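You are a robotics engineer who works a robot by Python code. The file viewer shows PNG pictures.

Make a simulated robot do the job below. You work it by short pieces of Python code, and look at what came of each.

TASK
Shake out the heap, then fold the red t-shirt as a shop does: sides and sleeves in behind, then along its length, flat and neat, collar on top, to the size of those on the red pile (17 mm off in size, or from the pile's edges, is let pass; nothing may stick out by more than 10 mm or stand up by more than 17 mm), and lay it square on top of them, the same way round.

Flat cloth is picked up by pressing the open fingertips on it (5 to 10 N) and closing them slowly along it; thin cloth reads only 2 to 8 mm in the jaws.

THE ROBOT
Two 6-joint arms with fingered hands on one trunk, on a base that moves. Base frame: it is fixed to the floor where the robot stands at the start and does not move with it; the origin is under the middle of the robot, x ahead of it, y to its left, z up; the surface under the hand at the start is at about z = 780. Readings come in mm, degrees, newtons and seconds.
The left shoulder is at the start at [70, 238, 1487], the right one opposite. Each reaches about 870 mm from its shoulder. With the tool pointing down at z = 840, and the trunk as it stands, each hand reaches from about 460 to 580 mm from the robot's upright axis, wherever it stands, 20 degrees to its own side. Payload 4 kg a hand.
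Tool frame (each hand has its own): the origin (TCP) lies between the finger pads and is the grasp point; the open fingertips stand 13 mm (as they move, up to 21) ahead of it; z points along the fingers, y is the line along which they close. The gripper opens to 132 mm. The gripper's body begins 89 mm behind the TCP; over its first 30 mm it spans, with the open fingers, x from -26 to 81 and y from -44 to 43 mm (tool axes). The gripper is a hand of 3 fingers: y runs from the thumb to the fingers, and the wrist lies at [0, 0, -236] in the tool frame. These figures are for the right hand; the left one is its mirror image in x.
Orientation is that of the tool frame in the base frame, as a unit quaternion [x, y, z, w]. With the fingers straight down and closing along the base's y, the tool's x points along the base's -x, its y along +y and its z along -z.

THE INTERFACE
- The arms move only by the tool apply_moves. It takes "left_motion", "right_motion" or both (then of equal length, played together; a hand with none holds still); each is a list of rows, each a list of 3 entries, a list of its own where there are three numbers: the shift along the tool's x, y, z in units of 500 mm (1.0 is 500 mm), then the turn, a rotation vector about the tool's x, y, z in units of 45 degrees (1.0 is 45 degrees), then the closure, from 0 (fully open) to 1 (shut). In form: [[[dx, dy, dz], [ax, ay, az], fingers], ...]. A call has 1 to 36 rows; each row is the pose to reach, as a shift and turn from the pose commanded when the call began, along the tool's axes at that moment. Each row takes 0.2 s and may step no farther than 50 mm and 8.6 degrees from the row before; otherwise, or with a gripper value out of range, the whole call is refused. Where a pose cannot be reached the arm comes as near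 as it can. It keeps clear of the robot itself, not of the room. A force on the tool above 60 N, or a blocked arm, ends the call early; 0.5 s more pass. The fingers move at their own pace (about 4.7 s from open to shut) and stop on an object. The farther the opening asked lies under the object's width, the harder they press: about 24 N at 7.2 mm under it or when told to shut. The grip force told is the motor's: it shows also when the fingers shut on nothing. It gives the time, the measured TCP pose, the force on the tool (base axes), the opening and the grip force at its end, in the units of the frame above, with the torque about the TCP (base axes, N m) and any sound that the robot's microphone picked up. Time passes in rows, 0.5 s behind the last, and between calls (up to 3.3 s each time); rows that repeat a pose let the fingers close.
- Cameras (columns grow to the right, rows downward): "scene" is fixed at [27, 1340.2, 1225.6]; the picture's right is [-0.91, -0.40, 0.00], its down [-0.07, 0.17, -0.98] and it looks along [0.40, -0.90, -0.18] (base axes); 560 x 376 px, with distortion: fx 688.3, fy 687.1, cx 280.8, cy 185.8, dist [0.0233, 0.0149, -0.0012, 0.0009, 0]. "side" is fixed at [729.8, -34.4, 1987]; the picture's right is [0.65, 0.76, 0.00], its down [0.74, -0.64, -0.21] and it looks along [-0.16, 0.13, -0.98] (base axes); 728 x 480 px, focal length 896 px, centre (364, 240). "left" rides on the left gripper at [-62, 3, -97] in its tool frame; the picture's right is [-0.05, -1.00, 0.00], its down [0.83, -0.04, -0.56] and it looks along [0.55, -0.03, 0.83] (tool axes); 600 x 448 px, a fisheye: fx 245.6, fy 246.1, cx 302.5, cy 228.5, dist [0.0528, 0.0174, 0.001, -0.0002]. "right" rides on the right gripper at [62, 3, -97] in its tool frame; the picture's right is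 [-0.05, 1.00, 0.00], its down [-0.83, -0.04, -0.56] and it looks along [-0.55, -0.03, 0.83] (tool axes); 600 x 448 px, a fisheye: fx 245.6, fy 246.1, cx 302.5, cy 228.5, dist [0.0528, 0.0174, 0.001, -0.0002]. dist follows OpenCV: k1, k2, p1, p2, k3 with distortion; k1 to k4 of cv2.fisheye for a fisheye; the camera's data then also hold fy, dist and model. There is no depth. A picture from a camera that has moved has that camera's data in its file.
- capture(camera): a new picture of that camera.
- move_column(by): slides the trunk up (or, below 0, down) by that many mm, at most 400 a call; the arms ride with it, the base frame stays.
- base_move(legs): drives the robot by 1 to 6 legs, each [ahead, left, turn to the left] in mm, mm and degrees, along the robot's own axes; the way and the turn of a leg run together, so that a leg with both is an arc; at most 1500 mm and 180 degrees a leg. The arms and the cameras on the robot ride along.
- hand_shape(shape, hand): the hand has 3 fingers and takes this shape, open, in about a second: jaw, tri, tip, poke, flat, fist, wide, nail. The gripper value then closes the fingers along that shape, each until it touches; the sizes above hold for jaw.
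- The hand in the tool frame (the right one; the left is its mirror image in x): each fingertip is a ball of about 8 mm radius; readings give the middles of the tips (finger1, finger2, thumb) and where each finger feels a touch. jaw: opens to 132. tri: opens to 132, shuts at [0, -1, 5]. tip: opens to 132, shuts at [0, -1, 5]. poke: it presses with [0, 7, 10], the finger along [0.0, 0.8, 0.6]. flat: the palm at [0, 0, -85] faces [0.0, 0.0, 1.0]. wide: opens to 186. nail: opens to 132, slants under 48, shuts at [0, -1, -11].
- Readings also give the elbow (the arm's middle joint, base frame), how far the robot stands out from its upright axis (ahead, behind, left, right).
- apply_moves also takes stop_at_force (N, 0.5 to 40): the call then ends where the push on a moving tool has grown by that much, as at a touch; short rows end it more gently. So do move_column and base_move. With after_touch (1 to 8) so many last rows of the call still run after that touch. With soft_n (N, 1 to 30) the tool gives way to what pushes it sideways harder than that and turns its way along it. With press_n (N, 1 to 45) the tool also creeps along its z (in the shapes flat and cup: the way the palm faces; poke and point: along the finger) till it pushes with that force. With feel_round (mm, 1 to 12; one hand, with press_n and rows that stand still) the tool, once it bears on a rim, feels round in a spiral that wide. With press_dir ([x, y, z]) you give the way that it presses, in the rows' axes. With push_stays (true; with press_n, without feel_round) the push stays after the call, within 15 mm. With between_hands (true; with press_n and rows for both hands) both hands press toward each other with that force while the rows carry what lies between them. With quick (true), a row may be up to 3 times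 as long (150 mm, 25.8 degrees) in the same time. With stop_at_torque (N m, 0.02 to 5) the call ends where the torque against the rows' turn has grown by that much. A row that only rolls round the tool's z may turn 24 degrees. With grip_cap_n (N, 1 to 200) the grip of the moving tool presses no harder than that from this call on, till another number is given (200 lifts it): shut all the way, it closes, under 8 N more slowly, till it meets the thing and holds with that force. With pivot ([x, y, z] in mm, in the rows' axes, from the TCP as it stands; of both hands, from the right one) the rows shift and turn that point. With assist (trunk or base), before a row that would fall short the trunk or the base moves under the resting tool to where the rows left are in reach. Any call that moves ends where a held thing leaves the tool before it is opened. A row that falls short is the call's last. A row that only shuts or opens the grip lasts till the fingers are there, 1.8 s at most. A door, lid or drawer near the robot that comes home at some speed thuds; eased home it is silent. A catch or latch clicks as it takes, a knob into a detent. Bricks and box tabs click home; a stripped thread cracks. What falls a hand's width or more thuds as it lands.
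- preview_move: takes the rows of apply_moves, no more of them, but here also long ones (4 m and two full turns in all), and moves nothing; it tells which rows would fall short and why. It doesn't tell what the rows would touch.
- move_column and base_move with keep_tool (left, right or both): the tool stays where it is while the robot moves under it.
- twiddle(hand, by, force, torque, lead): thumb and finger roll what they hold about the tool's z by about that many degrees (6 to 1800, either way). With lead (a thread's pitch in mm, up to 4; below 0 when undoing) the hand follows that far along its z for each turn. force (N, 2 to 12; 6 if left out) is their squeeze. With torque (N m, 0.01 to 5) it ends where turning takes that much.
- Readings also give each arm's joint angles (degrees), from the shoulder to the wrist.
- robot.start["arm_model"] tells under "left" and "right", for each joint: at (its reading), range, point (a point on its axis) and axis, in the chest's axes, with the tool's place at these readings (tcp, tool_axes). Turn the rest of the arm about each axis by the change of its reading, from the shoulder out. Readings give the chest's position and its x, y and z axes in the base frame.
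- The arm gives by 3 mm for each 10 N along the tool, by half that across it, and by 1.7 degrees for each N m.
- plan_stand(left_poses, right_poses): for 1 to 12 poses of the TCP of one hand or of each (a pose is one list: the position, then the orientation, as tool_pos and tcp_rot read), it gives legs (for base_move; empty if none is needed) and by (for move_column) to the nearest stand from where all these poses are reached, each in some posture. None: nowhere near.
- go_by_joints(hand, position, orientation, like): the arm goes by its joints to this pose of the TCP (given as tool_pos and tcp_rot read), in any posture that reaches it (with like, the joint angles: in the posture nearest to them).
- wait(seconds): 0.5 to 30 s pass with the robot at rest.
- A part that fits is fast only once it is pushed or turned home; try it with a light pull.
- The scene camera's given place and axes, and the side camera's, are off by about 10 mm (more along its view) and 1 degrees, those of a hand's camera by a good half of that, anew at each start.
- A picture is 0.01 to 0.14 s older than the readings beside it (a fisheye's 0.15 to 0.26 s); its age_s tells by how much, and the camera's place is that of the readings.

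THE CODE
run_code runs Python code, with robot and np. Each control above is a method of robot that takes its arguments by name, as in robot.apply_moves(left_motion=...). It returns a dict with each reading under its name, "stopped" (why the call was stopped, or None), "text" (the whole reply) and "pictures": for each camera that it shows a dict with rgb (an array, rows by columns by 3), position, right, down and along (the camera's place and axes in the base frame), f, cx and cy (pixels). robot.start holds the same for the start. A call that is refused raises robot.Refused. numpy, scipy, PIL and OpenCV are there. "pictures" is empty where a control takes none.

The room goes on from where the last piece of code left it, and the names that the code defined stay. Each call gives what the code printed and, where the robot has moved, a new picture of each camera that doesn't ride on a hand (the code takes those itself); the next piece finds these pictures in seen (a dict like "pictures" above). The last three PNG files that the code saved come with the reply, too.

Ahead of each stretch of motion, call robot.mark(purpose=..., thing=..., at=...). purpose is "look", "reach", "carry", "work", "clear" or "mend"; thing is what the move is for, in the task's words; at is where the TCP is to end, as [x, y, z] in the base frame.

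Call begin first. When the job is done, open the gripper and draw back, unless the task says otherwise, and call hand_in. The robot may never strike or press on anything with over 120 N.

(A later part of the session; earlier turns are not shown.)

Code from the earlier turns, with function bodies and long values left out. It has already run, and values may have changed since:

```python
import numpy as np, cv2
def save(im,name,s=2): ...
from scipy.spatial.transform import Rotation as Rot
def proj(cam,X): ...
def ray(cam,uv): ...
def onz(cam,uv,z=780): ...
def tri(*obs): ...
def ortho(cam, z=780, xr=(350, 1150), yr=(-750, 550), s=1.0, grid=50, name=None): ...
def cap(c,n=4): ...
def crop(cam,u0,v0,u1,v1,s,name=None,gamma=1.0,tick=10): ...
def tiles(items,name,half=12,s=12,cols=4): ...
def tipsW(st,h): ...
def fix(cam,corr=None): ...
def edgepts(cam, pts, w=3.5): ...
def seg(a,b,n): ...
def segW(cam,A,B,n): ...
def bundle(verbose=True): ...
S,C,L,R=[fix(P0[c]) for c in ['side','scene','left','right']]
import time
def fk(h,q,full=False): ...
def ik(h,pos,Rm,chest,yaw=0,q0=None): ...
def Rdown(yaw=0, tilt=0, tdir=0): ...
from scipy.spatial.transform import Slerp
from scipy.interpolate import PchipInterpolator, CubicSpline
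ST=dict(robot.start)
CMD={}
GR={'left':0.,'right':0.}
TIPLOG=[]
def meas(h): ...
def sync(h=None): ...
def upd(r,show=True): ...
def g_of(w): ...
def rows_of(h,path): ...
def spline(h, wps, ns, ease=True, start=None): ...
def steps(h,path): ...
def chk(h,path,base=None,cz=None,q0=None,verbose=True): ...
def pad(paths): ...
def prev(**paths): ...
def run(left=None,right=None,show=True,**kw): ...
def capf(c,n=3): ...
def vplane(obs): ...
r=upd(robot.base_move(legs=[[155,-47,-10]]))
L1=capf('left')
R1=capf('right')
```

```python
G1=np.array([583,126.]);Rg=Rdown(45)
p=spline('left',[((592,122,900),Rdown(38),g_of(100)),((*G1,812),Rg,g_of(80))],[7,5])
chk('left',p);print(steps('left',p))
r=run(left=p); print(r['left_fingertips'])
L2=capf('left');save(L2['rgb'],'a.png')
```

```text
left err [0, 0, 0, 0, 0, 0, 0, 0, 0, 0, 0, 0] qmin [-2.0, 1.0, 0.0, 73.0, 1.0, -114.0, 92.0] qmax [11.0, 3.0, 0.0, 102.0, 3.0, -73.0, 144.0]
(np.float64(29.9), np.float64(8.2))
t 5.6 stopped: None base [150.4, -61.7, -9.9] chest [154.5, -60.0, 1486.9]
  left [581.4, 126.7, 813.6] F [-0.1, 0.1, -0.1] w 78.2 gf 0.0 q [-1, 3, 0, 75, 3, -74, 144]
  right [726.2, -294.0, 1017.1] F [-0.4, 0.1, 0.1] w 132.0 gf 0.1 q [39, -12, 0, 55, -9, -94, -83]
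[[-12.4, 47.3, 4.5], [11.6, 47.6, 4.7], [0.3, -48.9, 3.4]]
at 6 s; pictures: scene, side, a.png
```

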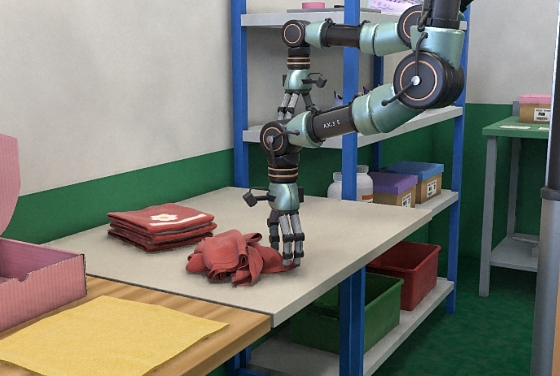

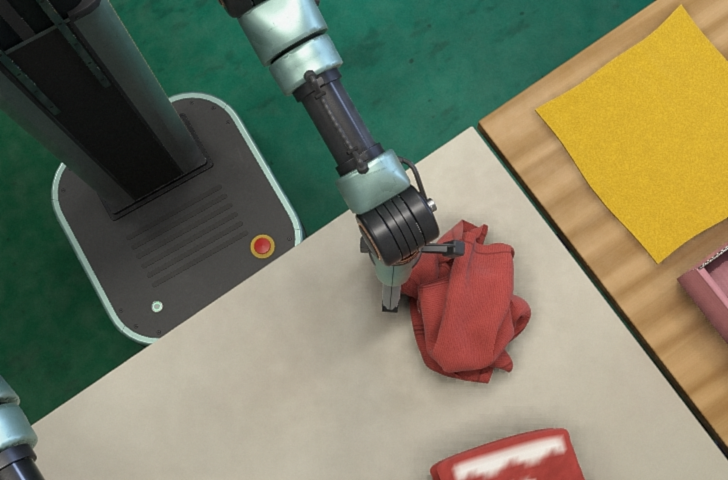

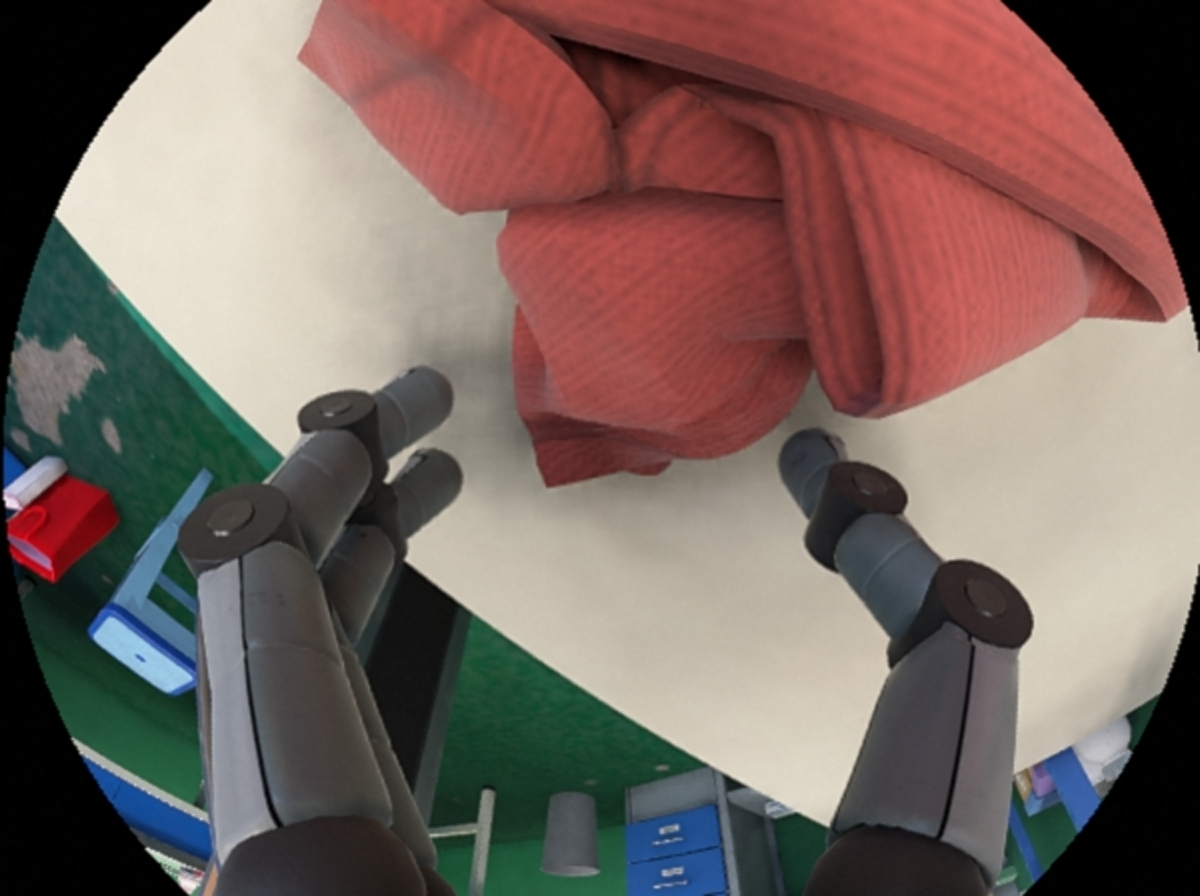

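```python
p=[((584,127,z),Rg,g_of(80)) for z in (806,801,797,794,791,788)]
r=run(left=p,stop_at_force=4); print(r['text'][:600])
```

```text
t 7.4 stopped: stopped in row 6 (left hand): the force on the tool changed by as much as was asked; the commanded pose now lies on the row's line, as far along as the tool got base [150.4, -61.7, -9.9] chest [155.0, -59.8, 1486.8]
  left [583.5, 127.4, 794.5] F [0.1, -0.2, 0.2] w 78.5 gf 0.1 q [1, 3, 0, 70, 3, -70, 144]
  right [726.7, -293.9, 1017.1] F [0.0, 0.1, 0.2] w 132.0 gf 0.0 q [39, -12, 0, 55, -9, -94, -83]
clock: 7.4
left_tool_pos: [583.5, 127.4, 794.5]
left_tcp_rot: [-0.382, 0.924, 0.0, 0.002]
left_contact_force: [0.1, -0.2, 0.2]
left_torque: [0.04, 0.02, 0.0]
left_grip_width: 78.5
left_grasp_force: 0.1
left_shape: jaw
left_fingertips: [[-12.2, 47.3, 3.9], [11.9, 47.8, 5.4], [0.3, -48.9, 3.4]]
left_joint angles: [0.6, 2.6, 0.0, 69.6, 2.6, -69.8, 143.9]
left_elbow: [296.0, 170.0, 1167.0]
right_tool_pos: [726.7, -293.9, 1017.1]
right_tcp_rot: [0.087, 0.996, -0.001, -0.002]
right_contact_force: [0.0, 0.1, 0.2]
right_torque: [-0.02, 0.0, 0.0]
right_grip_width: 132.0
right_grasp_force: 0.0
right_sha
at 7 s; pictures: scene, side
```

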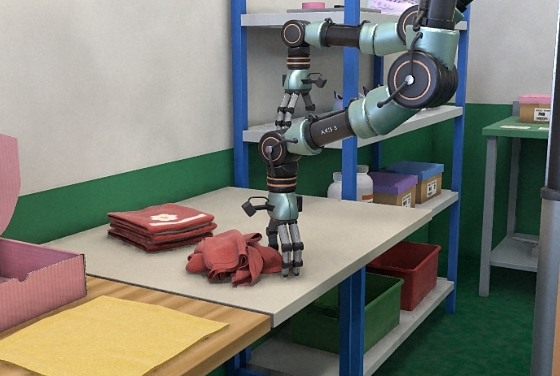

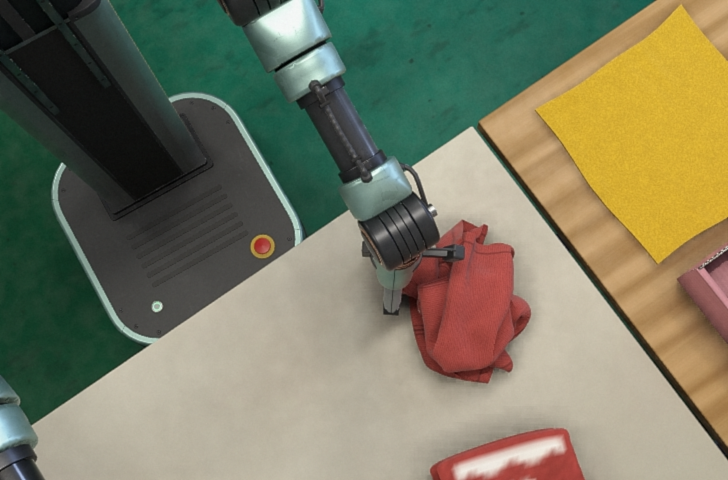

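```python
p0,R0=CMD['left']
p=[((584,127,793.5),Rg,g) for g in np.linspace(g_of(74),1,14)]+[((584,127,793.5),Rg,1)]
r=run(left=p); print(r['left_fingertips']); print([l for l in r['text'].split('\n') if 'touch' in l or 'sound' in l])
L2=capf('left');save(L2['rgb'],'a.png')
```

```text
t 13.1 stopped: None base [150.4, -61.7, -9.9] chest [154.4, -60.1, 1486.9]
  left [583.0, 127.0, 793.9] F [-0.4, 0.1, 0.6] w 9.4 gf 24.3 q [1, 3, 0, 69, 3, -70, 144]
  right [726.1, -294.0, 1017.1] F [-0.2, 0.0, 0.2] w 132.0 gf 0.1 q [39, -12, 0, 55, -9, -94, -83]
[[-11.9, 8.7, 2.5], [11.8, 10.2, 3.6], [0.0, -6.3, 1.2]]
[]
at 13 s; pictures: scene, side, a.png
```

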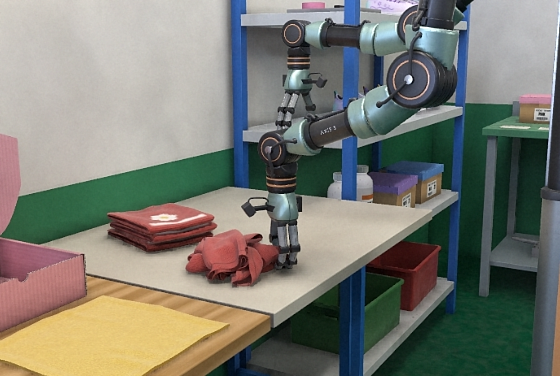

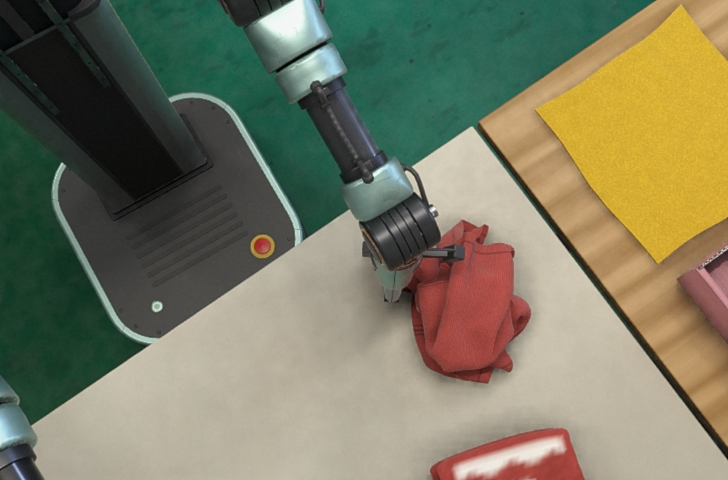

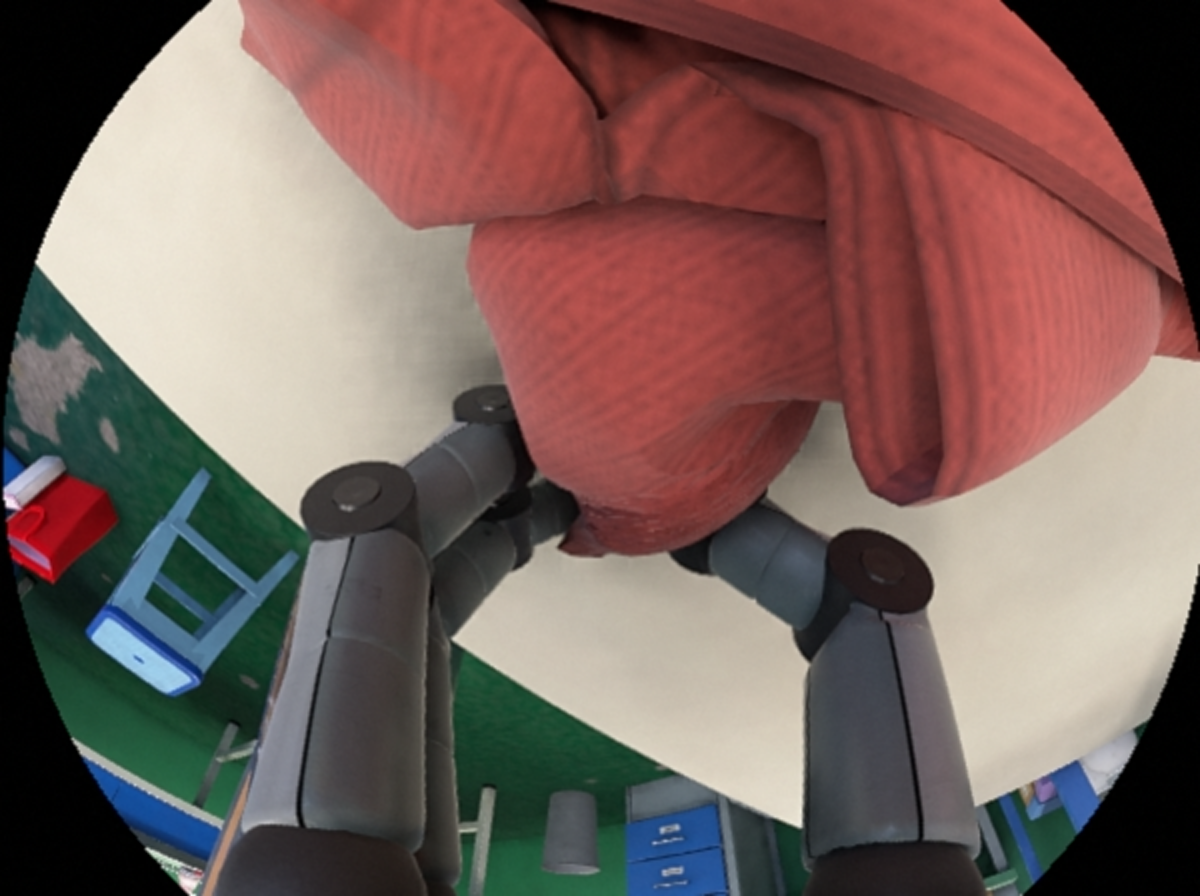

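```python
robot.mark(purpose='work',thing='red t-shirt (lift the heap to shake it out)',at=[700,0,1310])
p=spline('left',[((600,130,900),Rdown(35,8,0),1),((640,110,1080),Rdown(15,35,-5),1),((700,0,1310),Rdown(-20,75,-20),1)],[5,6,9])
chk('left',p);print(steps('left',p))
r=run(left=p)
L2=capf('left');R2=capf('right');C2=capf('scene');save(L2['rgb'],'a.png');save(R2['rgb'],'b.png');crop(C2,150,0,400,300,4,'c.png',gamma=.8)
```

```text
left err [0, 0, 0, 0, 0, 0, 0, 0, 0, 0, 0, 0, 0, 0, 0, 0, 0, 0, 3, 4] qmin [-15.0, -23.0, 0.0, 69.0, -2.0, -81.0, 61.0] qmax [1.0, 4.0, 0.0, 142.0, 7.0, -63.0, 143.0]
(np.float64(36.6), np.float64(6.2))
t 17.4 stopped: None base [150.4, -61.7, -9.9] chest [154.3, -60.0, 1486.9]
  left [668.8, 69.9, 1200.7] F [0.4, -0.3, -1.4] w 7.7 gf 24.2 q [-14, -10, 0, 141, -2, -71, 92]
  right [726.1, -294.0, 1017.0] F [-0.2, 0.3, -0.1] w 132.0 gf 0.1 q [39, -12, 0, 55, -9, -94, -83]
  ! left off by [ -31.2   69.9 -109.3]
at 19 s; pictures: scene, side, a.png, b.png, c.png
```

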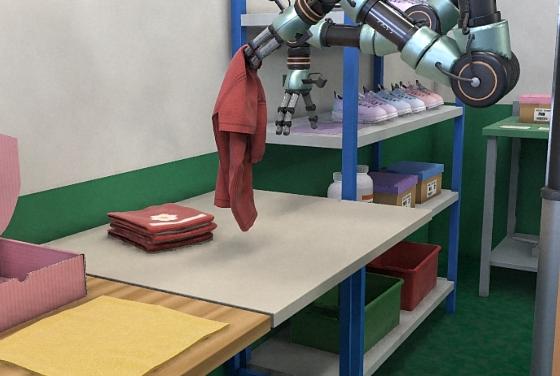

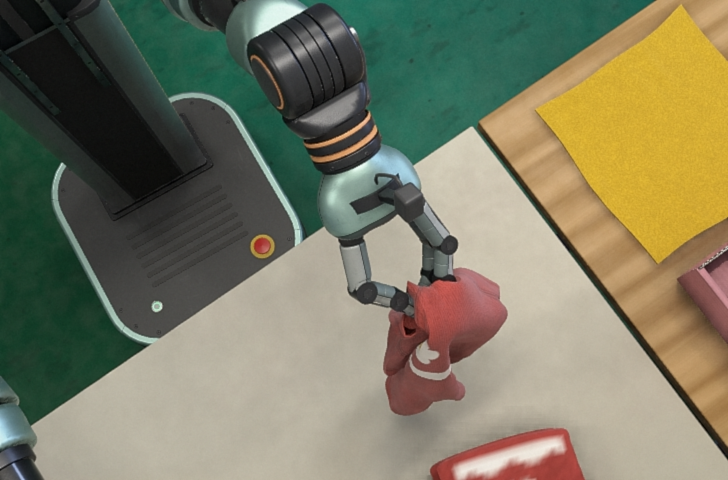

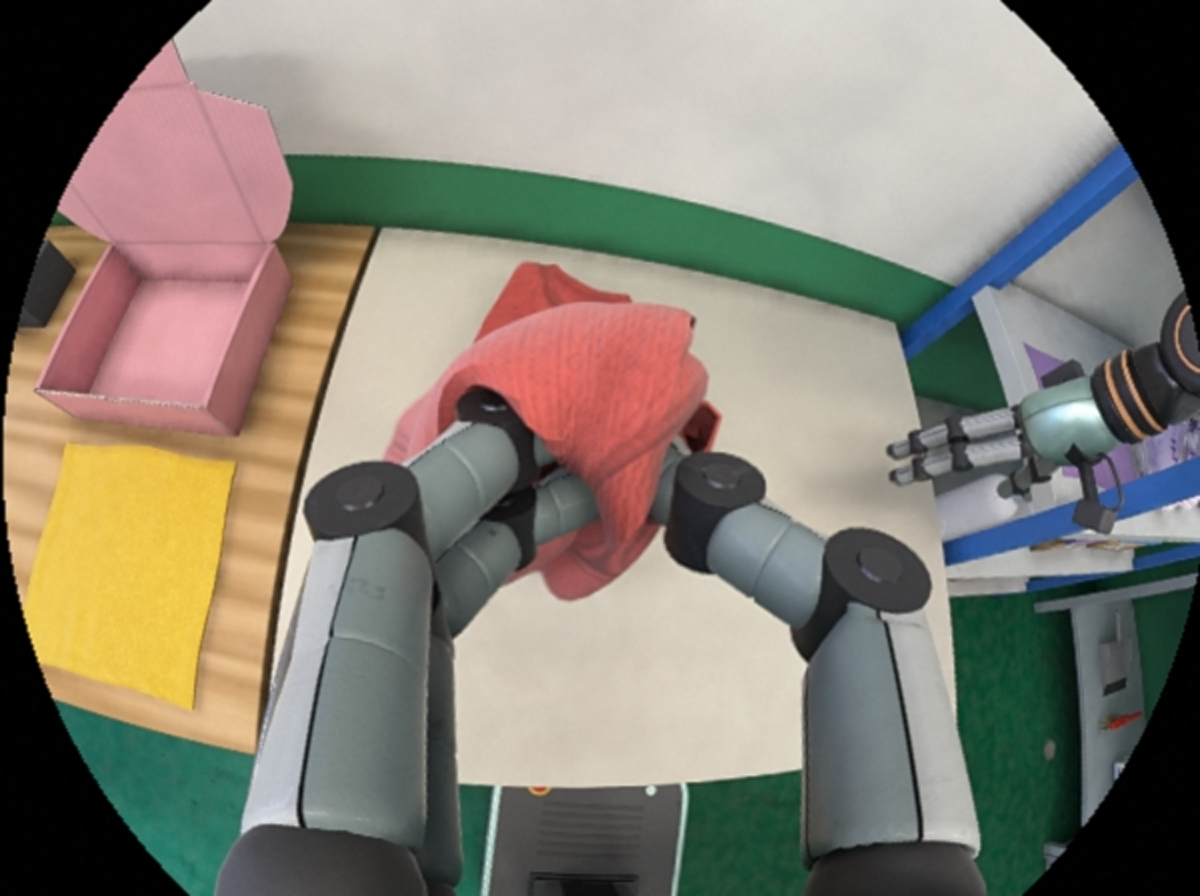

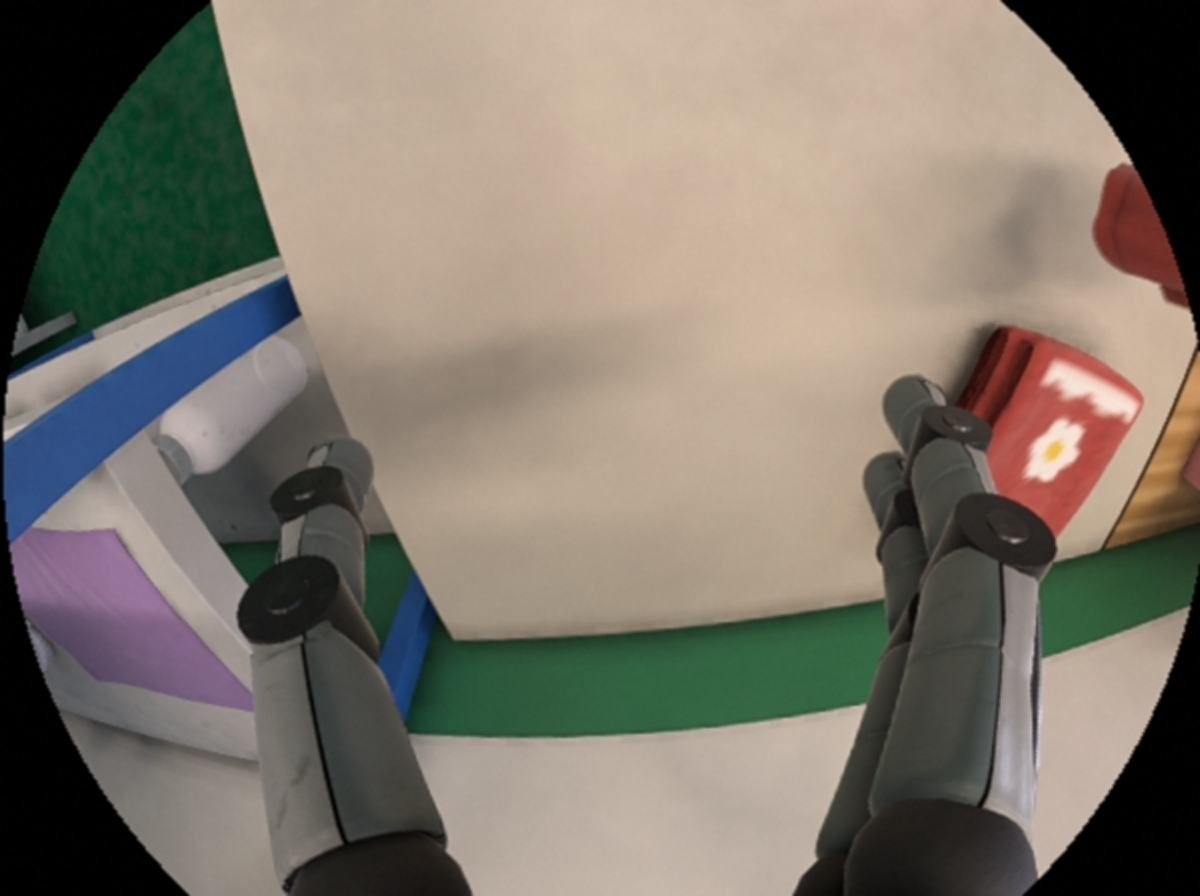

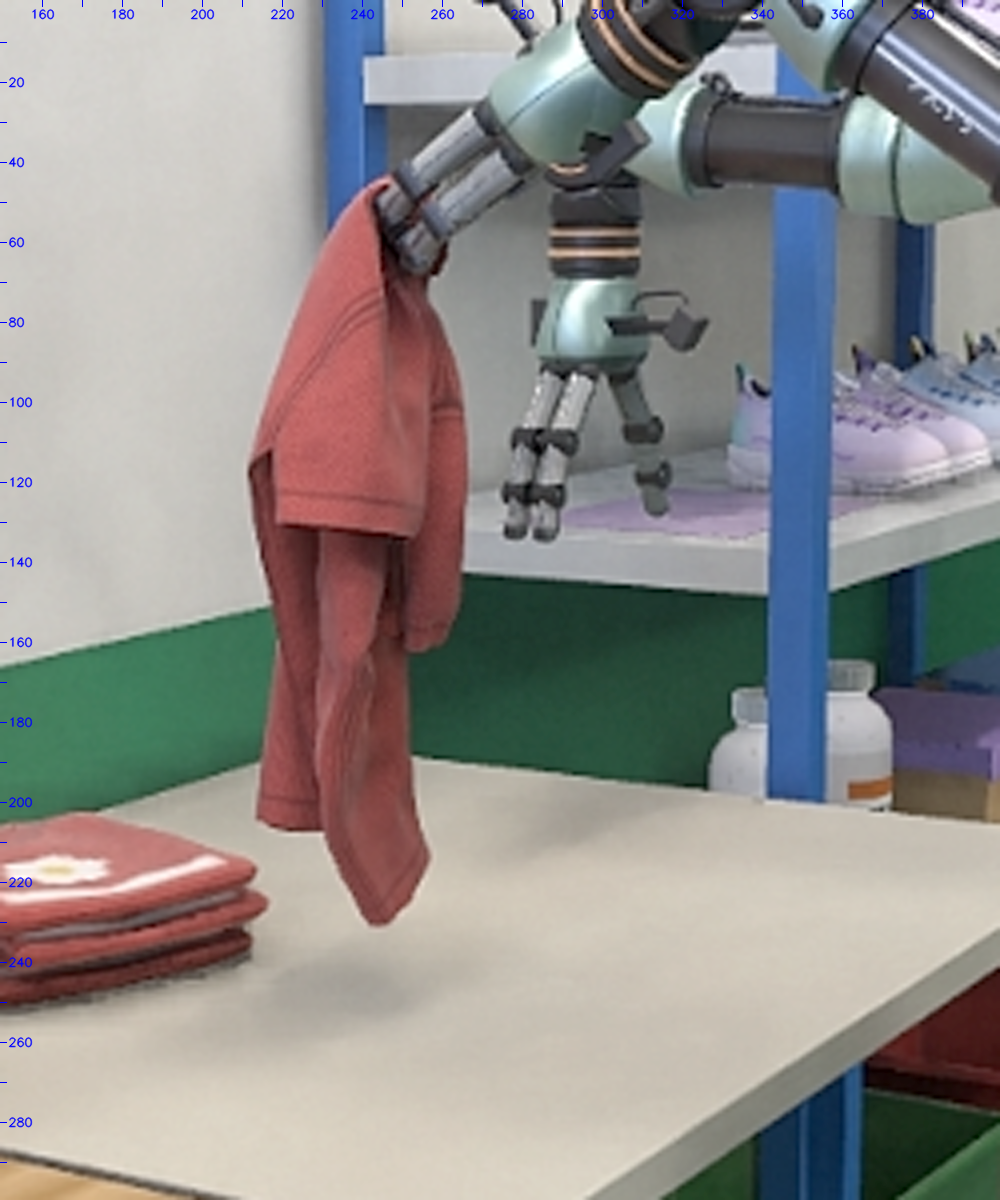

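```python
print(r['text'][-900:])
sync('left')
S2=capf('side',6);C2=capf('scene',6);L2=capf('left',4)
crop(S2,370,255,520,425,7,'a.png',gamma=.75)
crop(C2,200,35,290,175,8,'b.png',gamma=.7)
crop(L2,180,110,380,320,5,'c.png',gamma=.8)
print(tipsW(ST,'left').round(), meas('left')[1].round(2))
```

```text
91.6]
left_elbow: [203.0, 118.0, 1174.0]
left hand out of reach, approached as far as the arm can: row 16 (row 16: the arm would meet the robot's body; short by 34.0 mm and 6.0 degrees)
right_tool_pos: [726.1, -294.0, 1017.0]
right_tcp_rot: [0.087, 0.996, 0.0, -0.002]
right_contact_force: [-0.2, 0.3, -0.1]
right_torque: [-0.04, -0.04, 0.01]
right_grip_width: 132.0
right_grasp_force: 0.1
right_shape: jaw
right_fingertips: [[11.9, 73.3, 5.2], [-12.3, 74.1, 4.2], [0.5, -75.1, 3.5]]
right_joint angles: [39.0, -11.6, 0.0, 54.6, -9.0, -94.1, -83.3]
right_elbow: [407.0, -281.0, 1262.0]
left joints allow a turn about the tool's z of: [260.0, -80.0]
trunk travel left (down, up): [-933.0, 7.0]
robot x, y, heading: [150.4, -61.7, -9.9]
stands out: [650.0, 250.0, 300.0, 300.0]
chest position: [154.3, -60.0, 1486.9]
chest axes: [[0.985, -0.1728, -0.0023], [0.1728, 0.985, -0.0004], [0.0024, 0.0, 1.0]]
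[[ 679.   78. 1208.]
 [ 666.   77. 1187.]
 [ 669.   64. 1201.]] [[-0.58  0.09  0.81]
 [-0.07  0.98 -0.16]
 [-0.81 -0.15 -0.57]]
at 19 s; pictures: a.png, b.png, c.png
```

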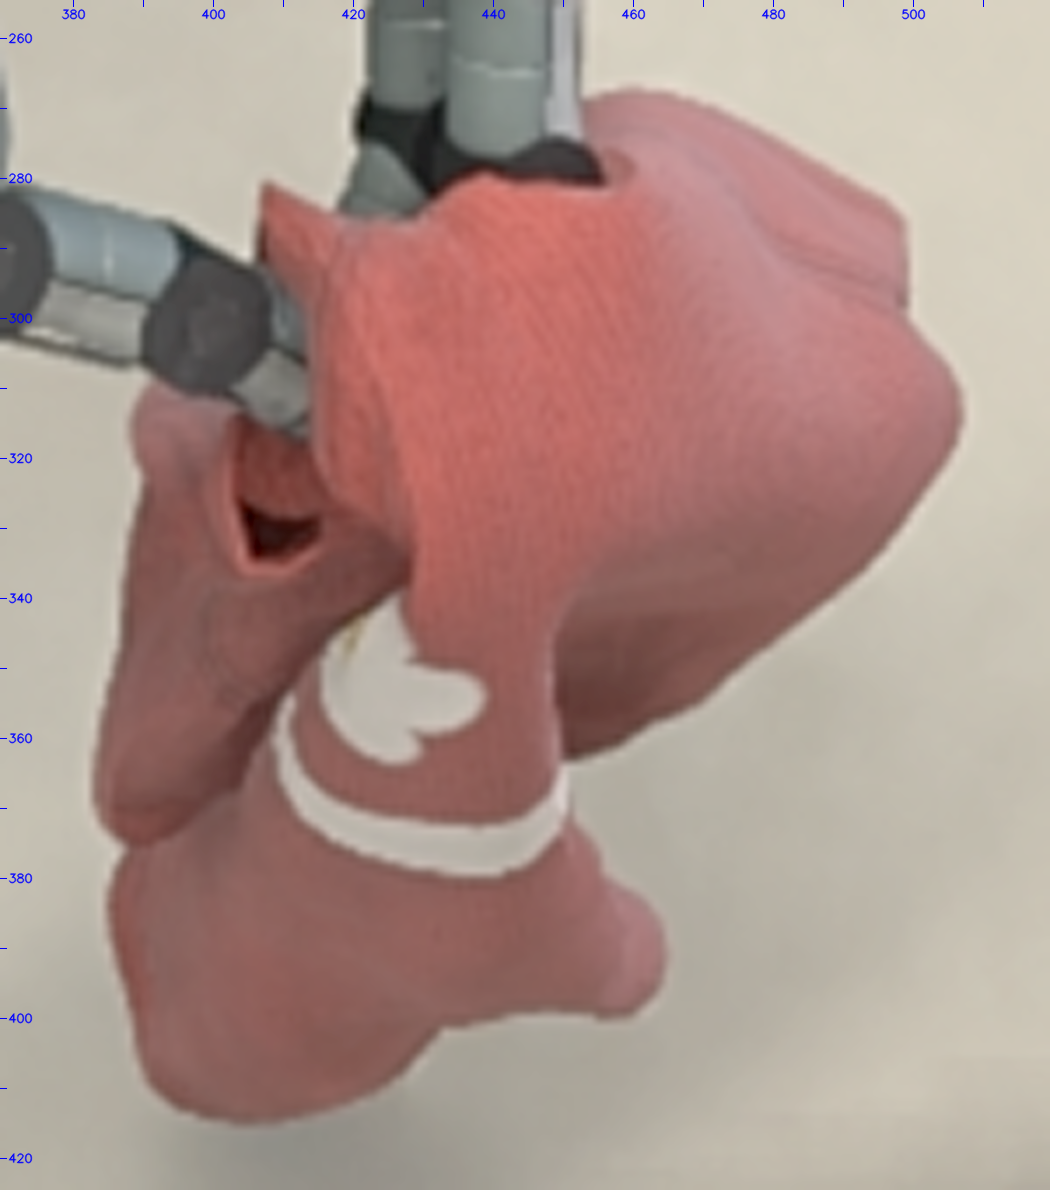

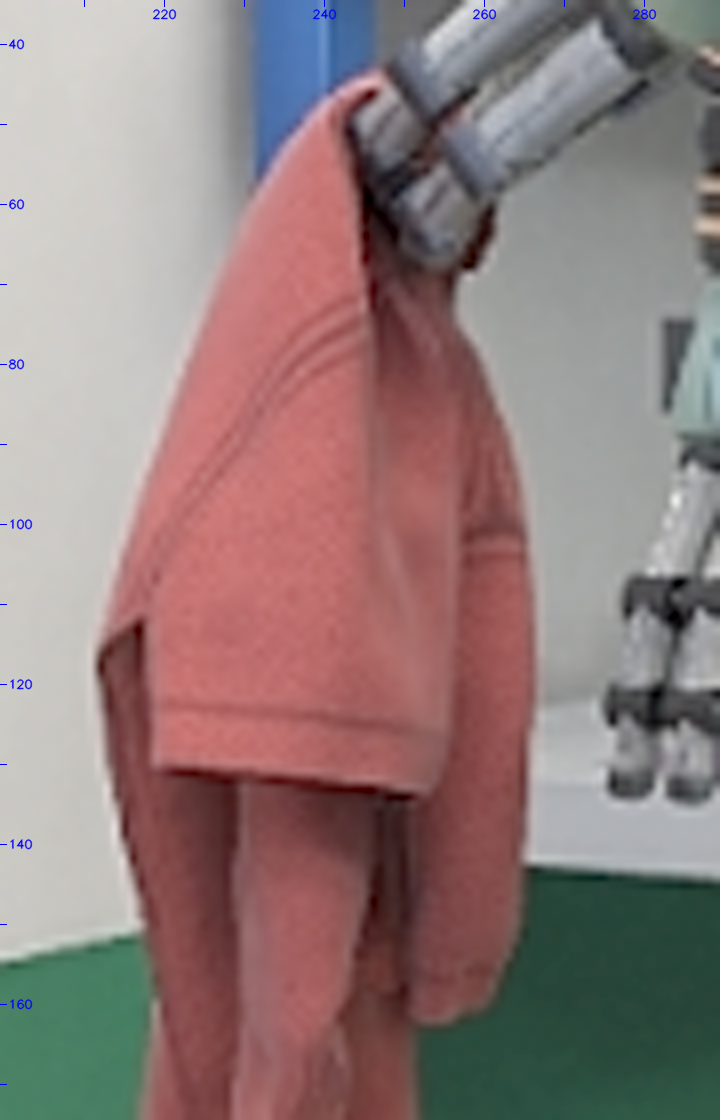

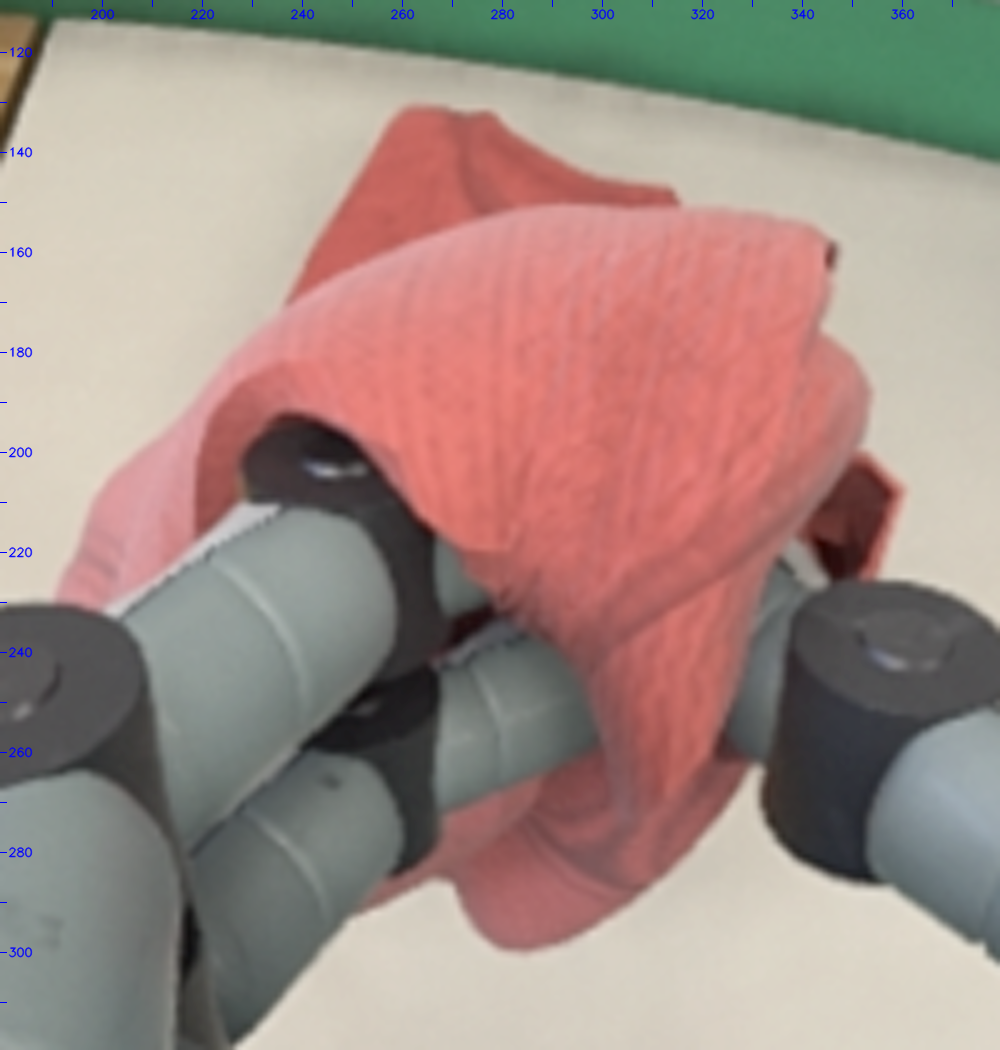

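```python
print('post',vplane([(R,(95,205)),(R1,(149,160))]),vplane([(R,(88,186)),(R1,(143,139))]),vplane([(C,(350,150)),(R1,(146,150))]))
def RB(a,l,z,base=None):
    bx,by,ba=base if base is not None else ST['robot x, y, heading']; c,s=np.cos(np.radians(ba)),np.sin(np.radians(ba))
    return np.array([bx+a*c-l*s,by+a*s+l*c,z])
def toRB(p,base=None):
    bx,by,ba=base if base is not None else ST['robot x, y, heading']; c,s=np.cos(np.radians(ba)),np.sin(np.radians(ba))
    d=np.array(p[:2])-[bx,by]; return np.array([d[0]*c+d[1]*s,-d[0]*s+d[1]*c])
def Rrb(yaw,tilt=0,tdir=0,base=None):
    ba=(base if base is not None else ST['robot x, y, heading'])[2]; return Rdown(yaw+ba,tilt,tdir+ba)
print(toRB(CMD['left'][0]),toRB(CMD['right'][0]))
pl=spline('left',[(RB(560,190,1200),Rrb(-60,55,-8),1),(RB(630,150,1200),Rrb(-120,55,-12),1),(RB(680,120,1200),Rrb(-180,55,-15),1)],[8,8,8])
chk('left',pl);prev(left=pl)
pl2=spline('left',[(RB(670,115,1130),Rrb(-180,55,-15),1),(RB(520,90,960),Rrb(-180,55,-25),1),(RB(340,60,815),Rrb(-180,50,-35),1)],[3,8,8],start=pl[-1])
chk('left',pl2);prev(left=pl[2::3]+pl2)
```

```text
post [ 707.48948029 -588.39327697] [ 668.29222399 -603.8911518 ] [ 690.6925341  -612.37392269]
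[488.05480508 218.76843291] [ 608.43782226 -130.73861877]
left err [0, 0, 0, 0, 0, 0, 0, 0, 0, 0, 0, 0, 0, 0, 0, 0, 0, 0, 0, 0, 0, 0, 0, 0] qmin [-13.0, -13.0, 0.0, 100.0, -1.0, -73.0, -92.0] qmax [20.0, -7.0, 0.0, 140.0, 2.0, -67.0, 91.0]
left 24 max step (np.float64(11.6), np.float64(9.1))
left hand would fall short: row 11, 12, 13, 14, 15, 16, 17, 18, 19, 20, 21, 22, 23, 24 (row 11: the arm would meet the robot's body; short by 6.0 mm and 4.0 degrees; the last pose is in reach with the trunk moved by -200.0 mm; with assist the robot looks for a place from which the rows are in reach)
left fingertips at the last pose, as now bent (base frame): [[834.0, -68.0, 1191.0], [850.0, -69.0, 1209.0], [844.0, -53.0, 1198.0]]
left err [32, 32, 33, 34, 38, 41, 45, 48, 53, 57, 60, 62, 64, 66, 67, 68, 69, 69, 26] qmin [-24.0, -23.0, 0.0, 67.0, 99.0, -22.0, 91.0] qmax [19.0, -10.0, 0.0, 99.0, 164.0, 64.0, 172.0]
left 27 max step (np.float64(35.1), np.float64(27.2))
left hand would fall short: row 4, 5, 6, 7, 8, 9, 10, 11, 12, 13, 14, 15, 16, 17, 18, 19, 20, 21, 22, 23, 24, 25, 26, 27 (row 4: the arm would meet the robot's body; short by 19.0 mm and 13.0 degrees; no clear posture reaches the last pose from here; it does with the base -100.0 mm ahead and 0.0 to the left; it does with the tool turned by [-12.0, -9.0, -2.0] degrees about the base axes; with assist the robot looks for a place from which the rows are in reach)
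left fingertips at the last pose, as now bent (base frame): [[488.0, -68.0, 808.0], [507.0, -69.0, 823.0], [501.0, -54.0, 810.0]]
at 19 s; pictures: scene, side
```

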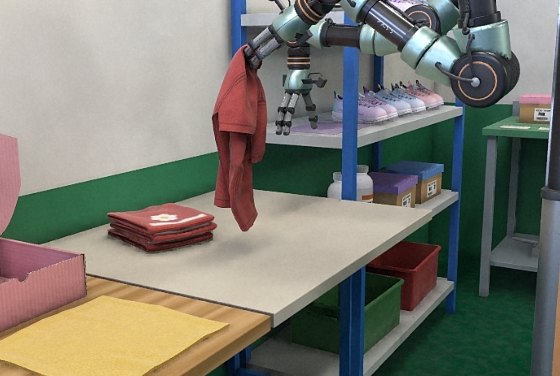

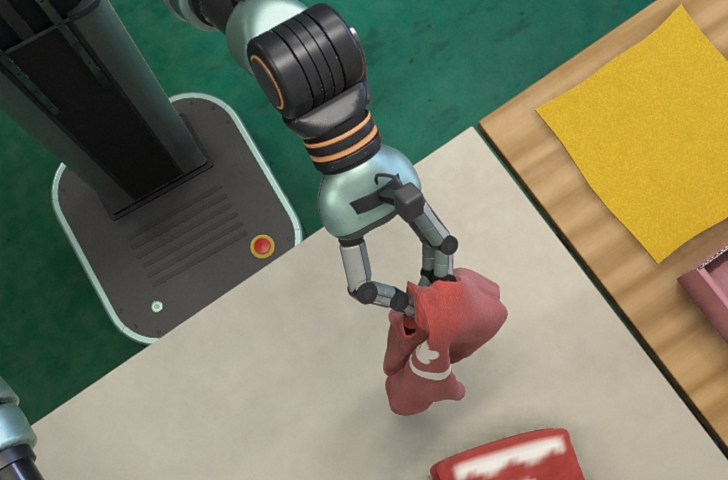

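```python
def pose_of(h,q):
    p,Rm=fk(h,q); A=np.array(ST['chest axes']).T
    return np.array(ST['chest position'])+A@p, A@Rm
t0=time.time()
for q1 in [-30,-15,0,15,30,45,60]:
    for q4 in [70,120]:
        okq=None
        path=[]
        qs=[0,-4,-7,-9,-11,-13,-15,-17,-19,-21,-22.5]
        for q2 in qs:
            q=np.array([q1,q2,0,q4,0,-min(100,max(20,q1+q4-35)),60.]); p,Rm=pose_of('left',q); path.append((p,Rm,1))
        tx=robot.preview_move(left_motion=rows_of('left',path))['text']
        import re
        m=re.search(r'fall short: row (\d+)',tx)
        print(q1,q4,'first bad q2', qs[int(m.group(1))-1] if m else None, re.search(r'\(row \d+: ([^;]*;[^;]*)',tx).group(1) if m else '')
print(time.time()-t0)
```

```text
-30 70 first bad q2 -11 the arm would meet the robot's body; short by 17.0 mm and 2.0 degrees
-30 120 first bad q2 -11 the arm would meet the robot's body; short by 10.0 mm and 2.0 degrees
-15 70 first bad q2 -11 the arm would meet the robot's body; short by 8.0 mm and 1.0 degrees
-15 120 first bad q2 -11 the arm would meet the robot's body; short by 7.0 mm and 1.0 degrees
0 70 first bad q2 -11 the arm would meet the robot's body; short by 7.0 mm and 1.0 degrees
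0 120 first bad q2 -11 the arm would meet the robot's body; short by 8.0 mm and 1.0 degrees
15 70 first bad q2 -11 the arm would meet the robot's body; short by 13.0 mm and 1.0 degrees
15 120 first bad q2 -11 the arm would meet the robot's body; short by 13.0 mm and 2.0 degrees
30 70 first bad q2 -15 the arm would meet the robot's body; short by 18.0 mm and 2.0 degrees
30 120 first bad q2 -15 the arm would meet the robot's body; short by 15.0 mm and 2.0 degrees
45 70 first bad q2 -19 the arm would meet the robot's body; short by 15.0 mm and 1.0 degrees
45 120 first bad q2 -19 the arm would meet the robot's body; short by 13.0 mm and 2.0 degrees
60 70 first bad q2 -22.5 the arm would meet the robot's body; short by 16.0 mm and 1.0 degrees
60 120 first bad q2 0 the arm would meet the robot's body; short by 446.0 mm and 47.0 degrees
2.3133606910705566
at 19 s; pictures: scene, side
```

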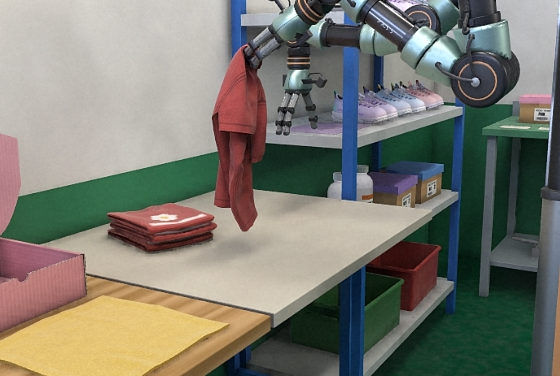

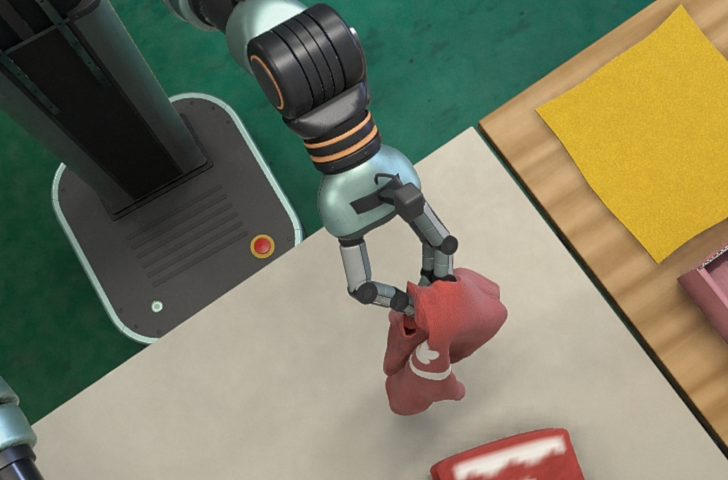

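```python
def q2lim(q1): return np.interp(q1,[-30,15,30,45,60],[-9.5,-9.6,-13,-17,-21])
def chk(h,path,base=None,cz=None,q0=None,verbose=True):
    bx,by,ba=base if base is not None else ST['robot x, y, heading']
    cz=cz or ST['chest position'][2]; q=q0 if q0 is not None else ST[h+'_joint angles']; out=[];Q=[]
    ch=np.array([bx+3.5*np.cos(np.radians(ba)),by+3.5*np.sin(np.radians(ba)),cz])
    for p,Rm,g in path:
        q,e=ik(h,p,Rm,ch,ba,q); out.append(e);Q.append(q)
    Q=np.array(Q); mg=Q[:,1]-q2lim(Q[:,0])
    if verbose: print(h,'maxerr %.1f'%max(out),'body margin %.1f'%mg.min(),'qmin',Q.min(0).round().astype(int).tolist(),'qmax',Q.max(0).round().astype(int).tolist())
    return np.array(out),Q,mg
def base_to(x,y,a,**kw):
    bx,by,ba=ST['robot x, y, heading']; d=toRB((x,y)); th=np.radians(a-ba)
    if abs(th)>1e-3:
        k=th/2/np.sin(th/2); c,s=np.cos(-th/2),np.sin(-th/2); d=k*np.array([c*d[0]-s*d[1],s*d[0]+c*d[1]])
    r=upd(robot.base_move(legs=[[float(d[0]),float(d[1]),float(a-ba)]],**kw)); sync(); return r
robot.mark(purpose='work',thing='red t-shirt (turn it and draw it out face down)',at=[530,-100,815])
base_to(184,-66,-24)
pl=spline('left',[(RB(555,200,1200),Rrb(-60,55,-8),1),(RB(620,160,1195),Rrb(-120,55,-13),1),(RB(670,115,1180),Rrb(-180,55,-20),1)],[8,8,9])
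pr=spline('right',[(RB(450,-230,1000),Rrb(0,10,0),0.0)],[14])
e,Q,mg=chk('left',pl);chk('right',pr);prev(left=pl,right=pr)
pl2=spline('left',[(RB(660,115,1120),Rrb(-180,55,-20),1),(RB(510,110,960),Rrb(-180,55,-20),1),(RB(335,105,815),Rrb(-180,50,-22),1)],[3,8,8],start=pl[-1])
chk('left',pl2,q0=Q[-1])
```

```text
t 21.1 stopped: None base [187.6, -60.2, -24.3] chest [188.0, -66.2, 1486.9]
  left [718.8, -68.1, 1200.5] F [0.0, -0.4, -1.7] w 7.7 gf 24.1 q [-14, -10, 0, 141, -2, -71, 91]
  right [683.6, -434.8, 1016.8] F [-0.3, -0.2, 0.3] w 132.0 gf 0.1 q [39, -12, 0, 55, -9, -94, -83]
left maxerr 0.0 body margin -2.6 qmin [-14, -12, 0, 100, -3, -73, -91] qmax [18, -4, 0, 140, 8, -66, 87]
right maxerr 0.0 body margin 1.7 qmin [0, -11, 0, 55, -9, -99, -91] qmax [38, -2, 0, 107, -2, -94, -84]
left 25 max step (np.float64(11.0), np.float64(9.0))
right 25 max step (np.float64(15.2), np.float64(0.9))
left hand would fall short: row 24, 25 (row 24: the arm would meet the robot's body; short by 5.0 mm and 4.0 degrees; the last pose is in reach with the trunk moved by -50.0 mm; with assist the robot looks for a place from which the rows are in reach)
left fingertips at the last pose, as now bent (base frame): [[836.0, -237.0, 1172.0], [851.0, -241.0, 1190.0], [850.0, -225.0, 1178.0]]
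right fingertips at the last pose, as now bent (base frame): [[522.0, -382.0, 994.0], [544.0, -392.0, 998.0], [471.0, -523.0, 997.0]]
left maxerr 0.0 body margin -1.4 qmin [-28, -11, 0, 77, 8, -65, -166] qmax [17, -9, 0, 99, 75, -15, -92]
at 22 s; pictures: scene, side
```

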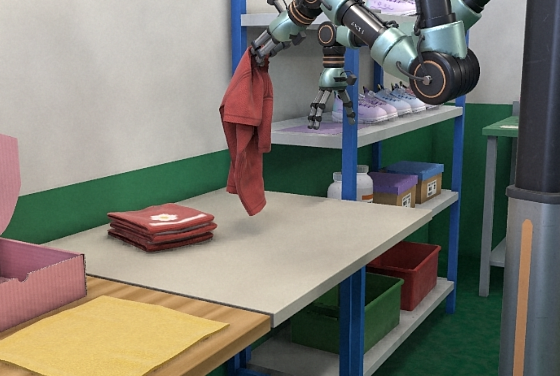

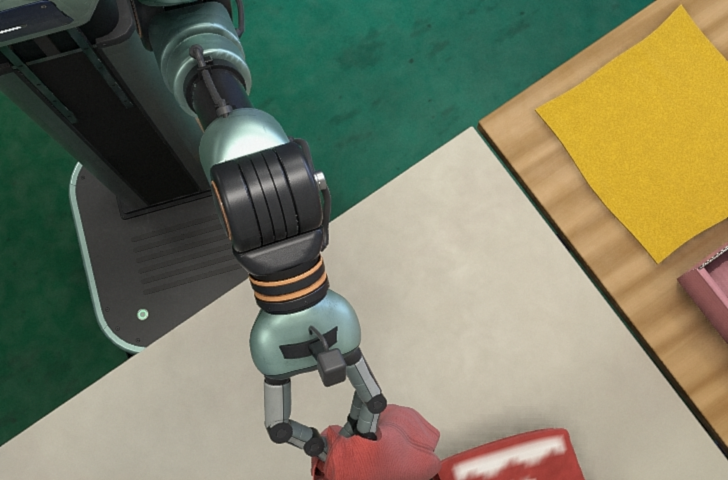

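```python
pl=spline('left',[(RB(555,205,1200),Rrb(-60,55,-10),1),(RB(615,165,1195),Rrb(-120,55,-17),1),(RB(665,122,1185),Rrb(-180,55,-25),1)],[9,9,9])
e,Q,mg=chk('left',pl);prev(left=pl,right=pr)
r=run(left=pl,right=pr)
L2=capf('left');R2=capf('right');C2=capf('scene');save(L2['rgb'],'a.png');save(R2['rgb'],'b.png');crop(C2,120,20,370,270,4,'c.png',gamma=.8)
```

```text
left maxerr 0.0 body margin -2.4 qmin [-14, -12, 0, 100, -3, -73, -90] qmax [18, 1, 0, 140, 16, -68, 88]
left 27 max step (np.float64(9.2), np.float64(7.9))
right 27 max step (np.float64(15.2), np.float64(0.9))
every row is in reach
left fingertips at the last pose, as now bent (base frame): [[833.0, -229.0, 1178.0], [849.0, -233.0, 1195.0], [848.0, -217.0, 1183.0]]
right fingertips at the last pose, as now bent (base frame): [[522.0, -382.0, 994.0], [544.0, -392.0, 998.0], [471.0, -523.0, 997.0]]
t 31.2 stopped: None base [187.6, -60.2, -24.3] chest [187.2, -65.9, 1486.9]
  left [843.9, -221.3, 1185.2] F [-0.8, 0.3, -0.8] w 7.0 gf 24.2 q [18, -5, 0, 101, 17, -68, -90]
  right [502.1, -454.8, 1001.3] F [-0.3, -0.3, 0.2] w 132.0 gf 0.1 q [-1, -3, 0, 108, -3, -98, -91]
at 32 s; pictures: scene, side, a.png, b.png, c.png
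```

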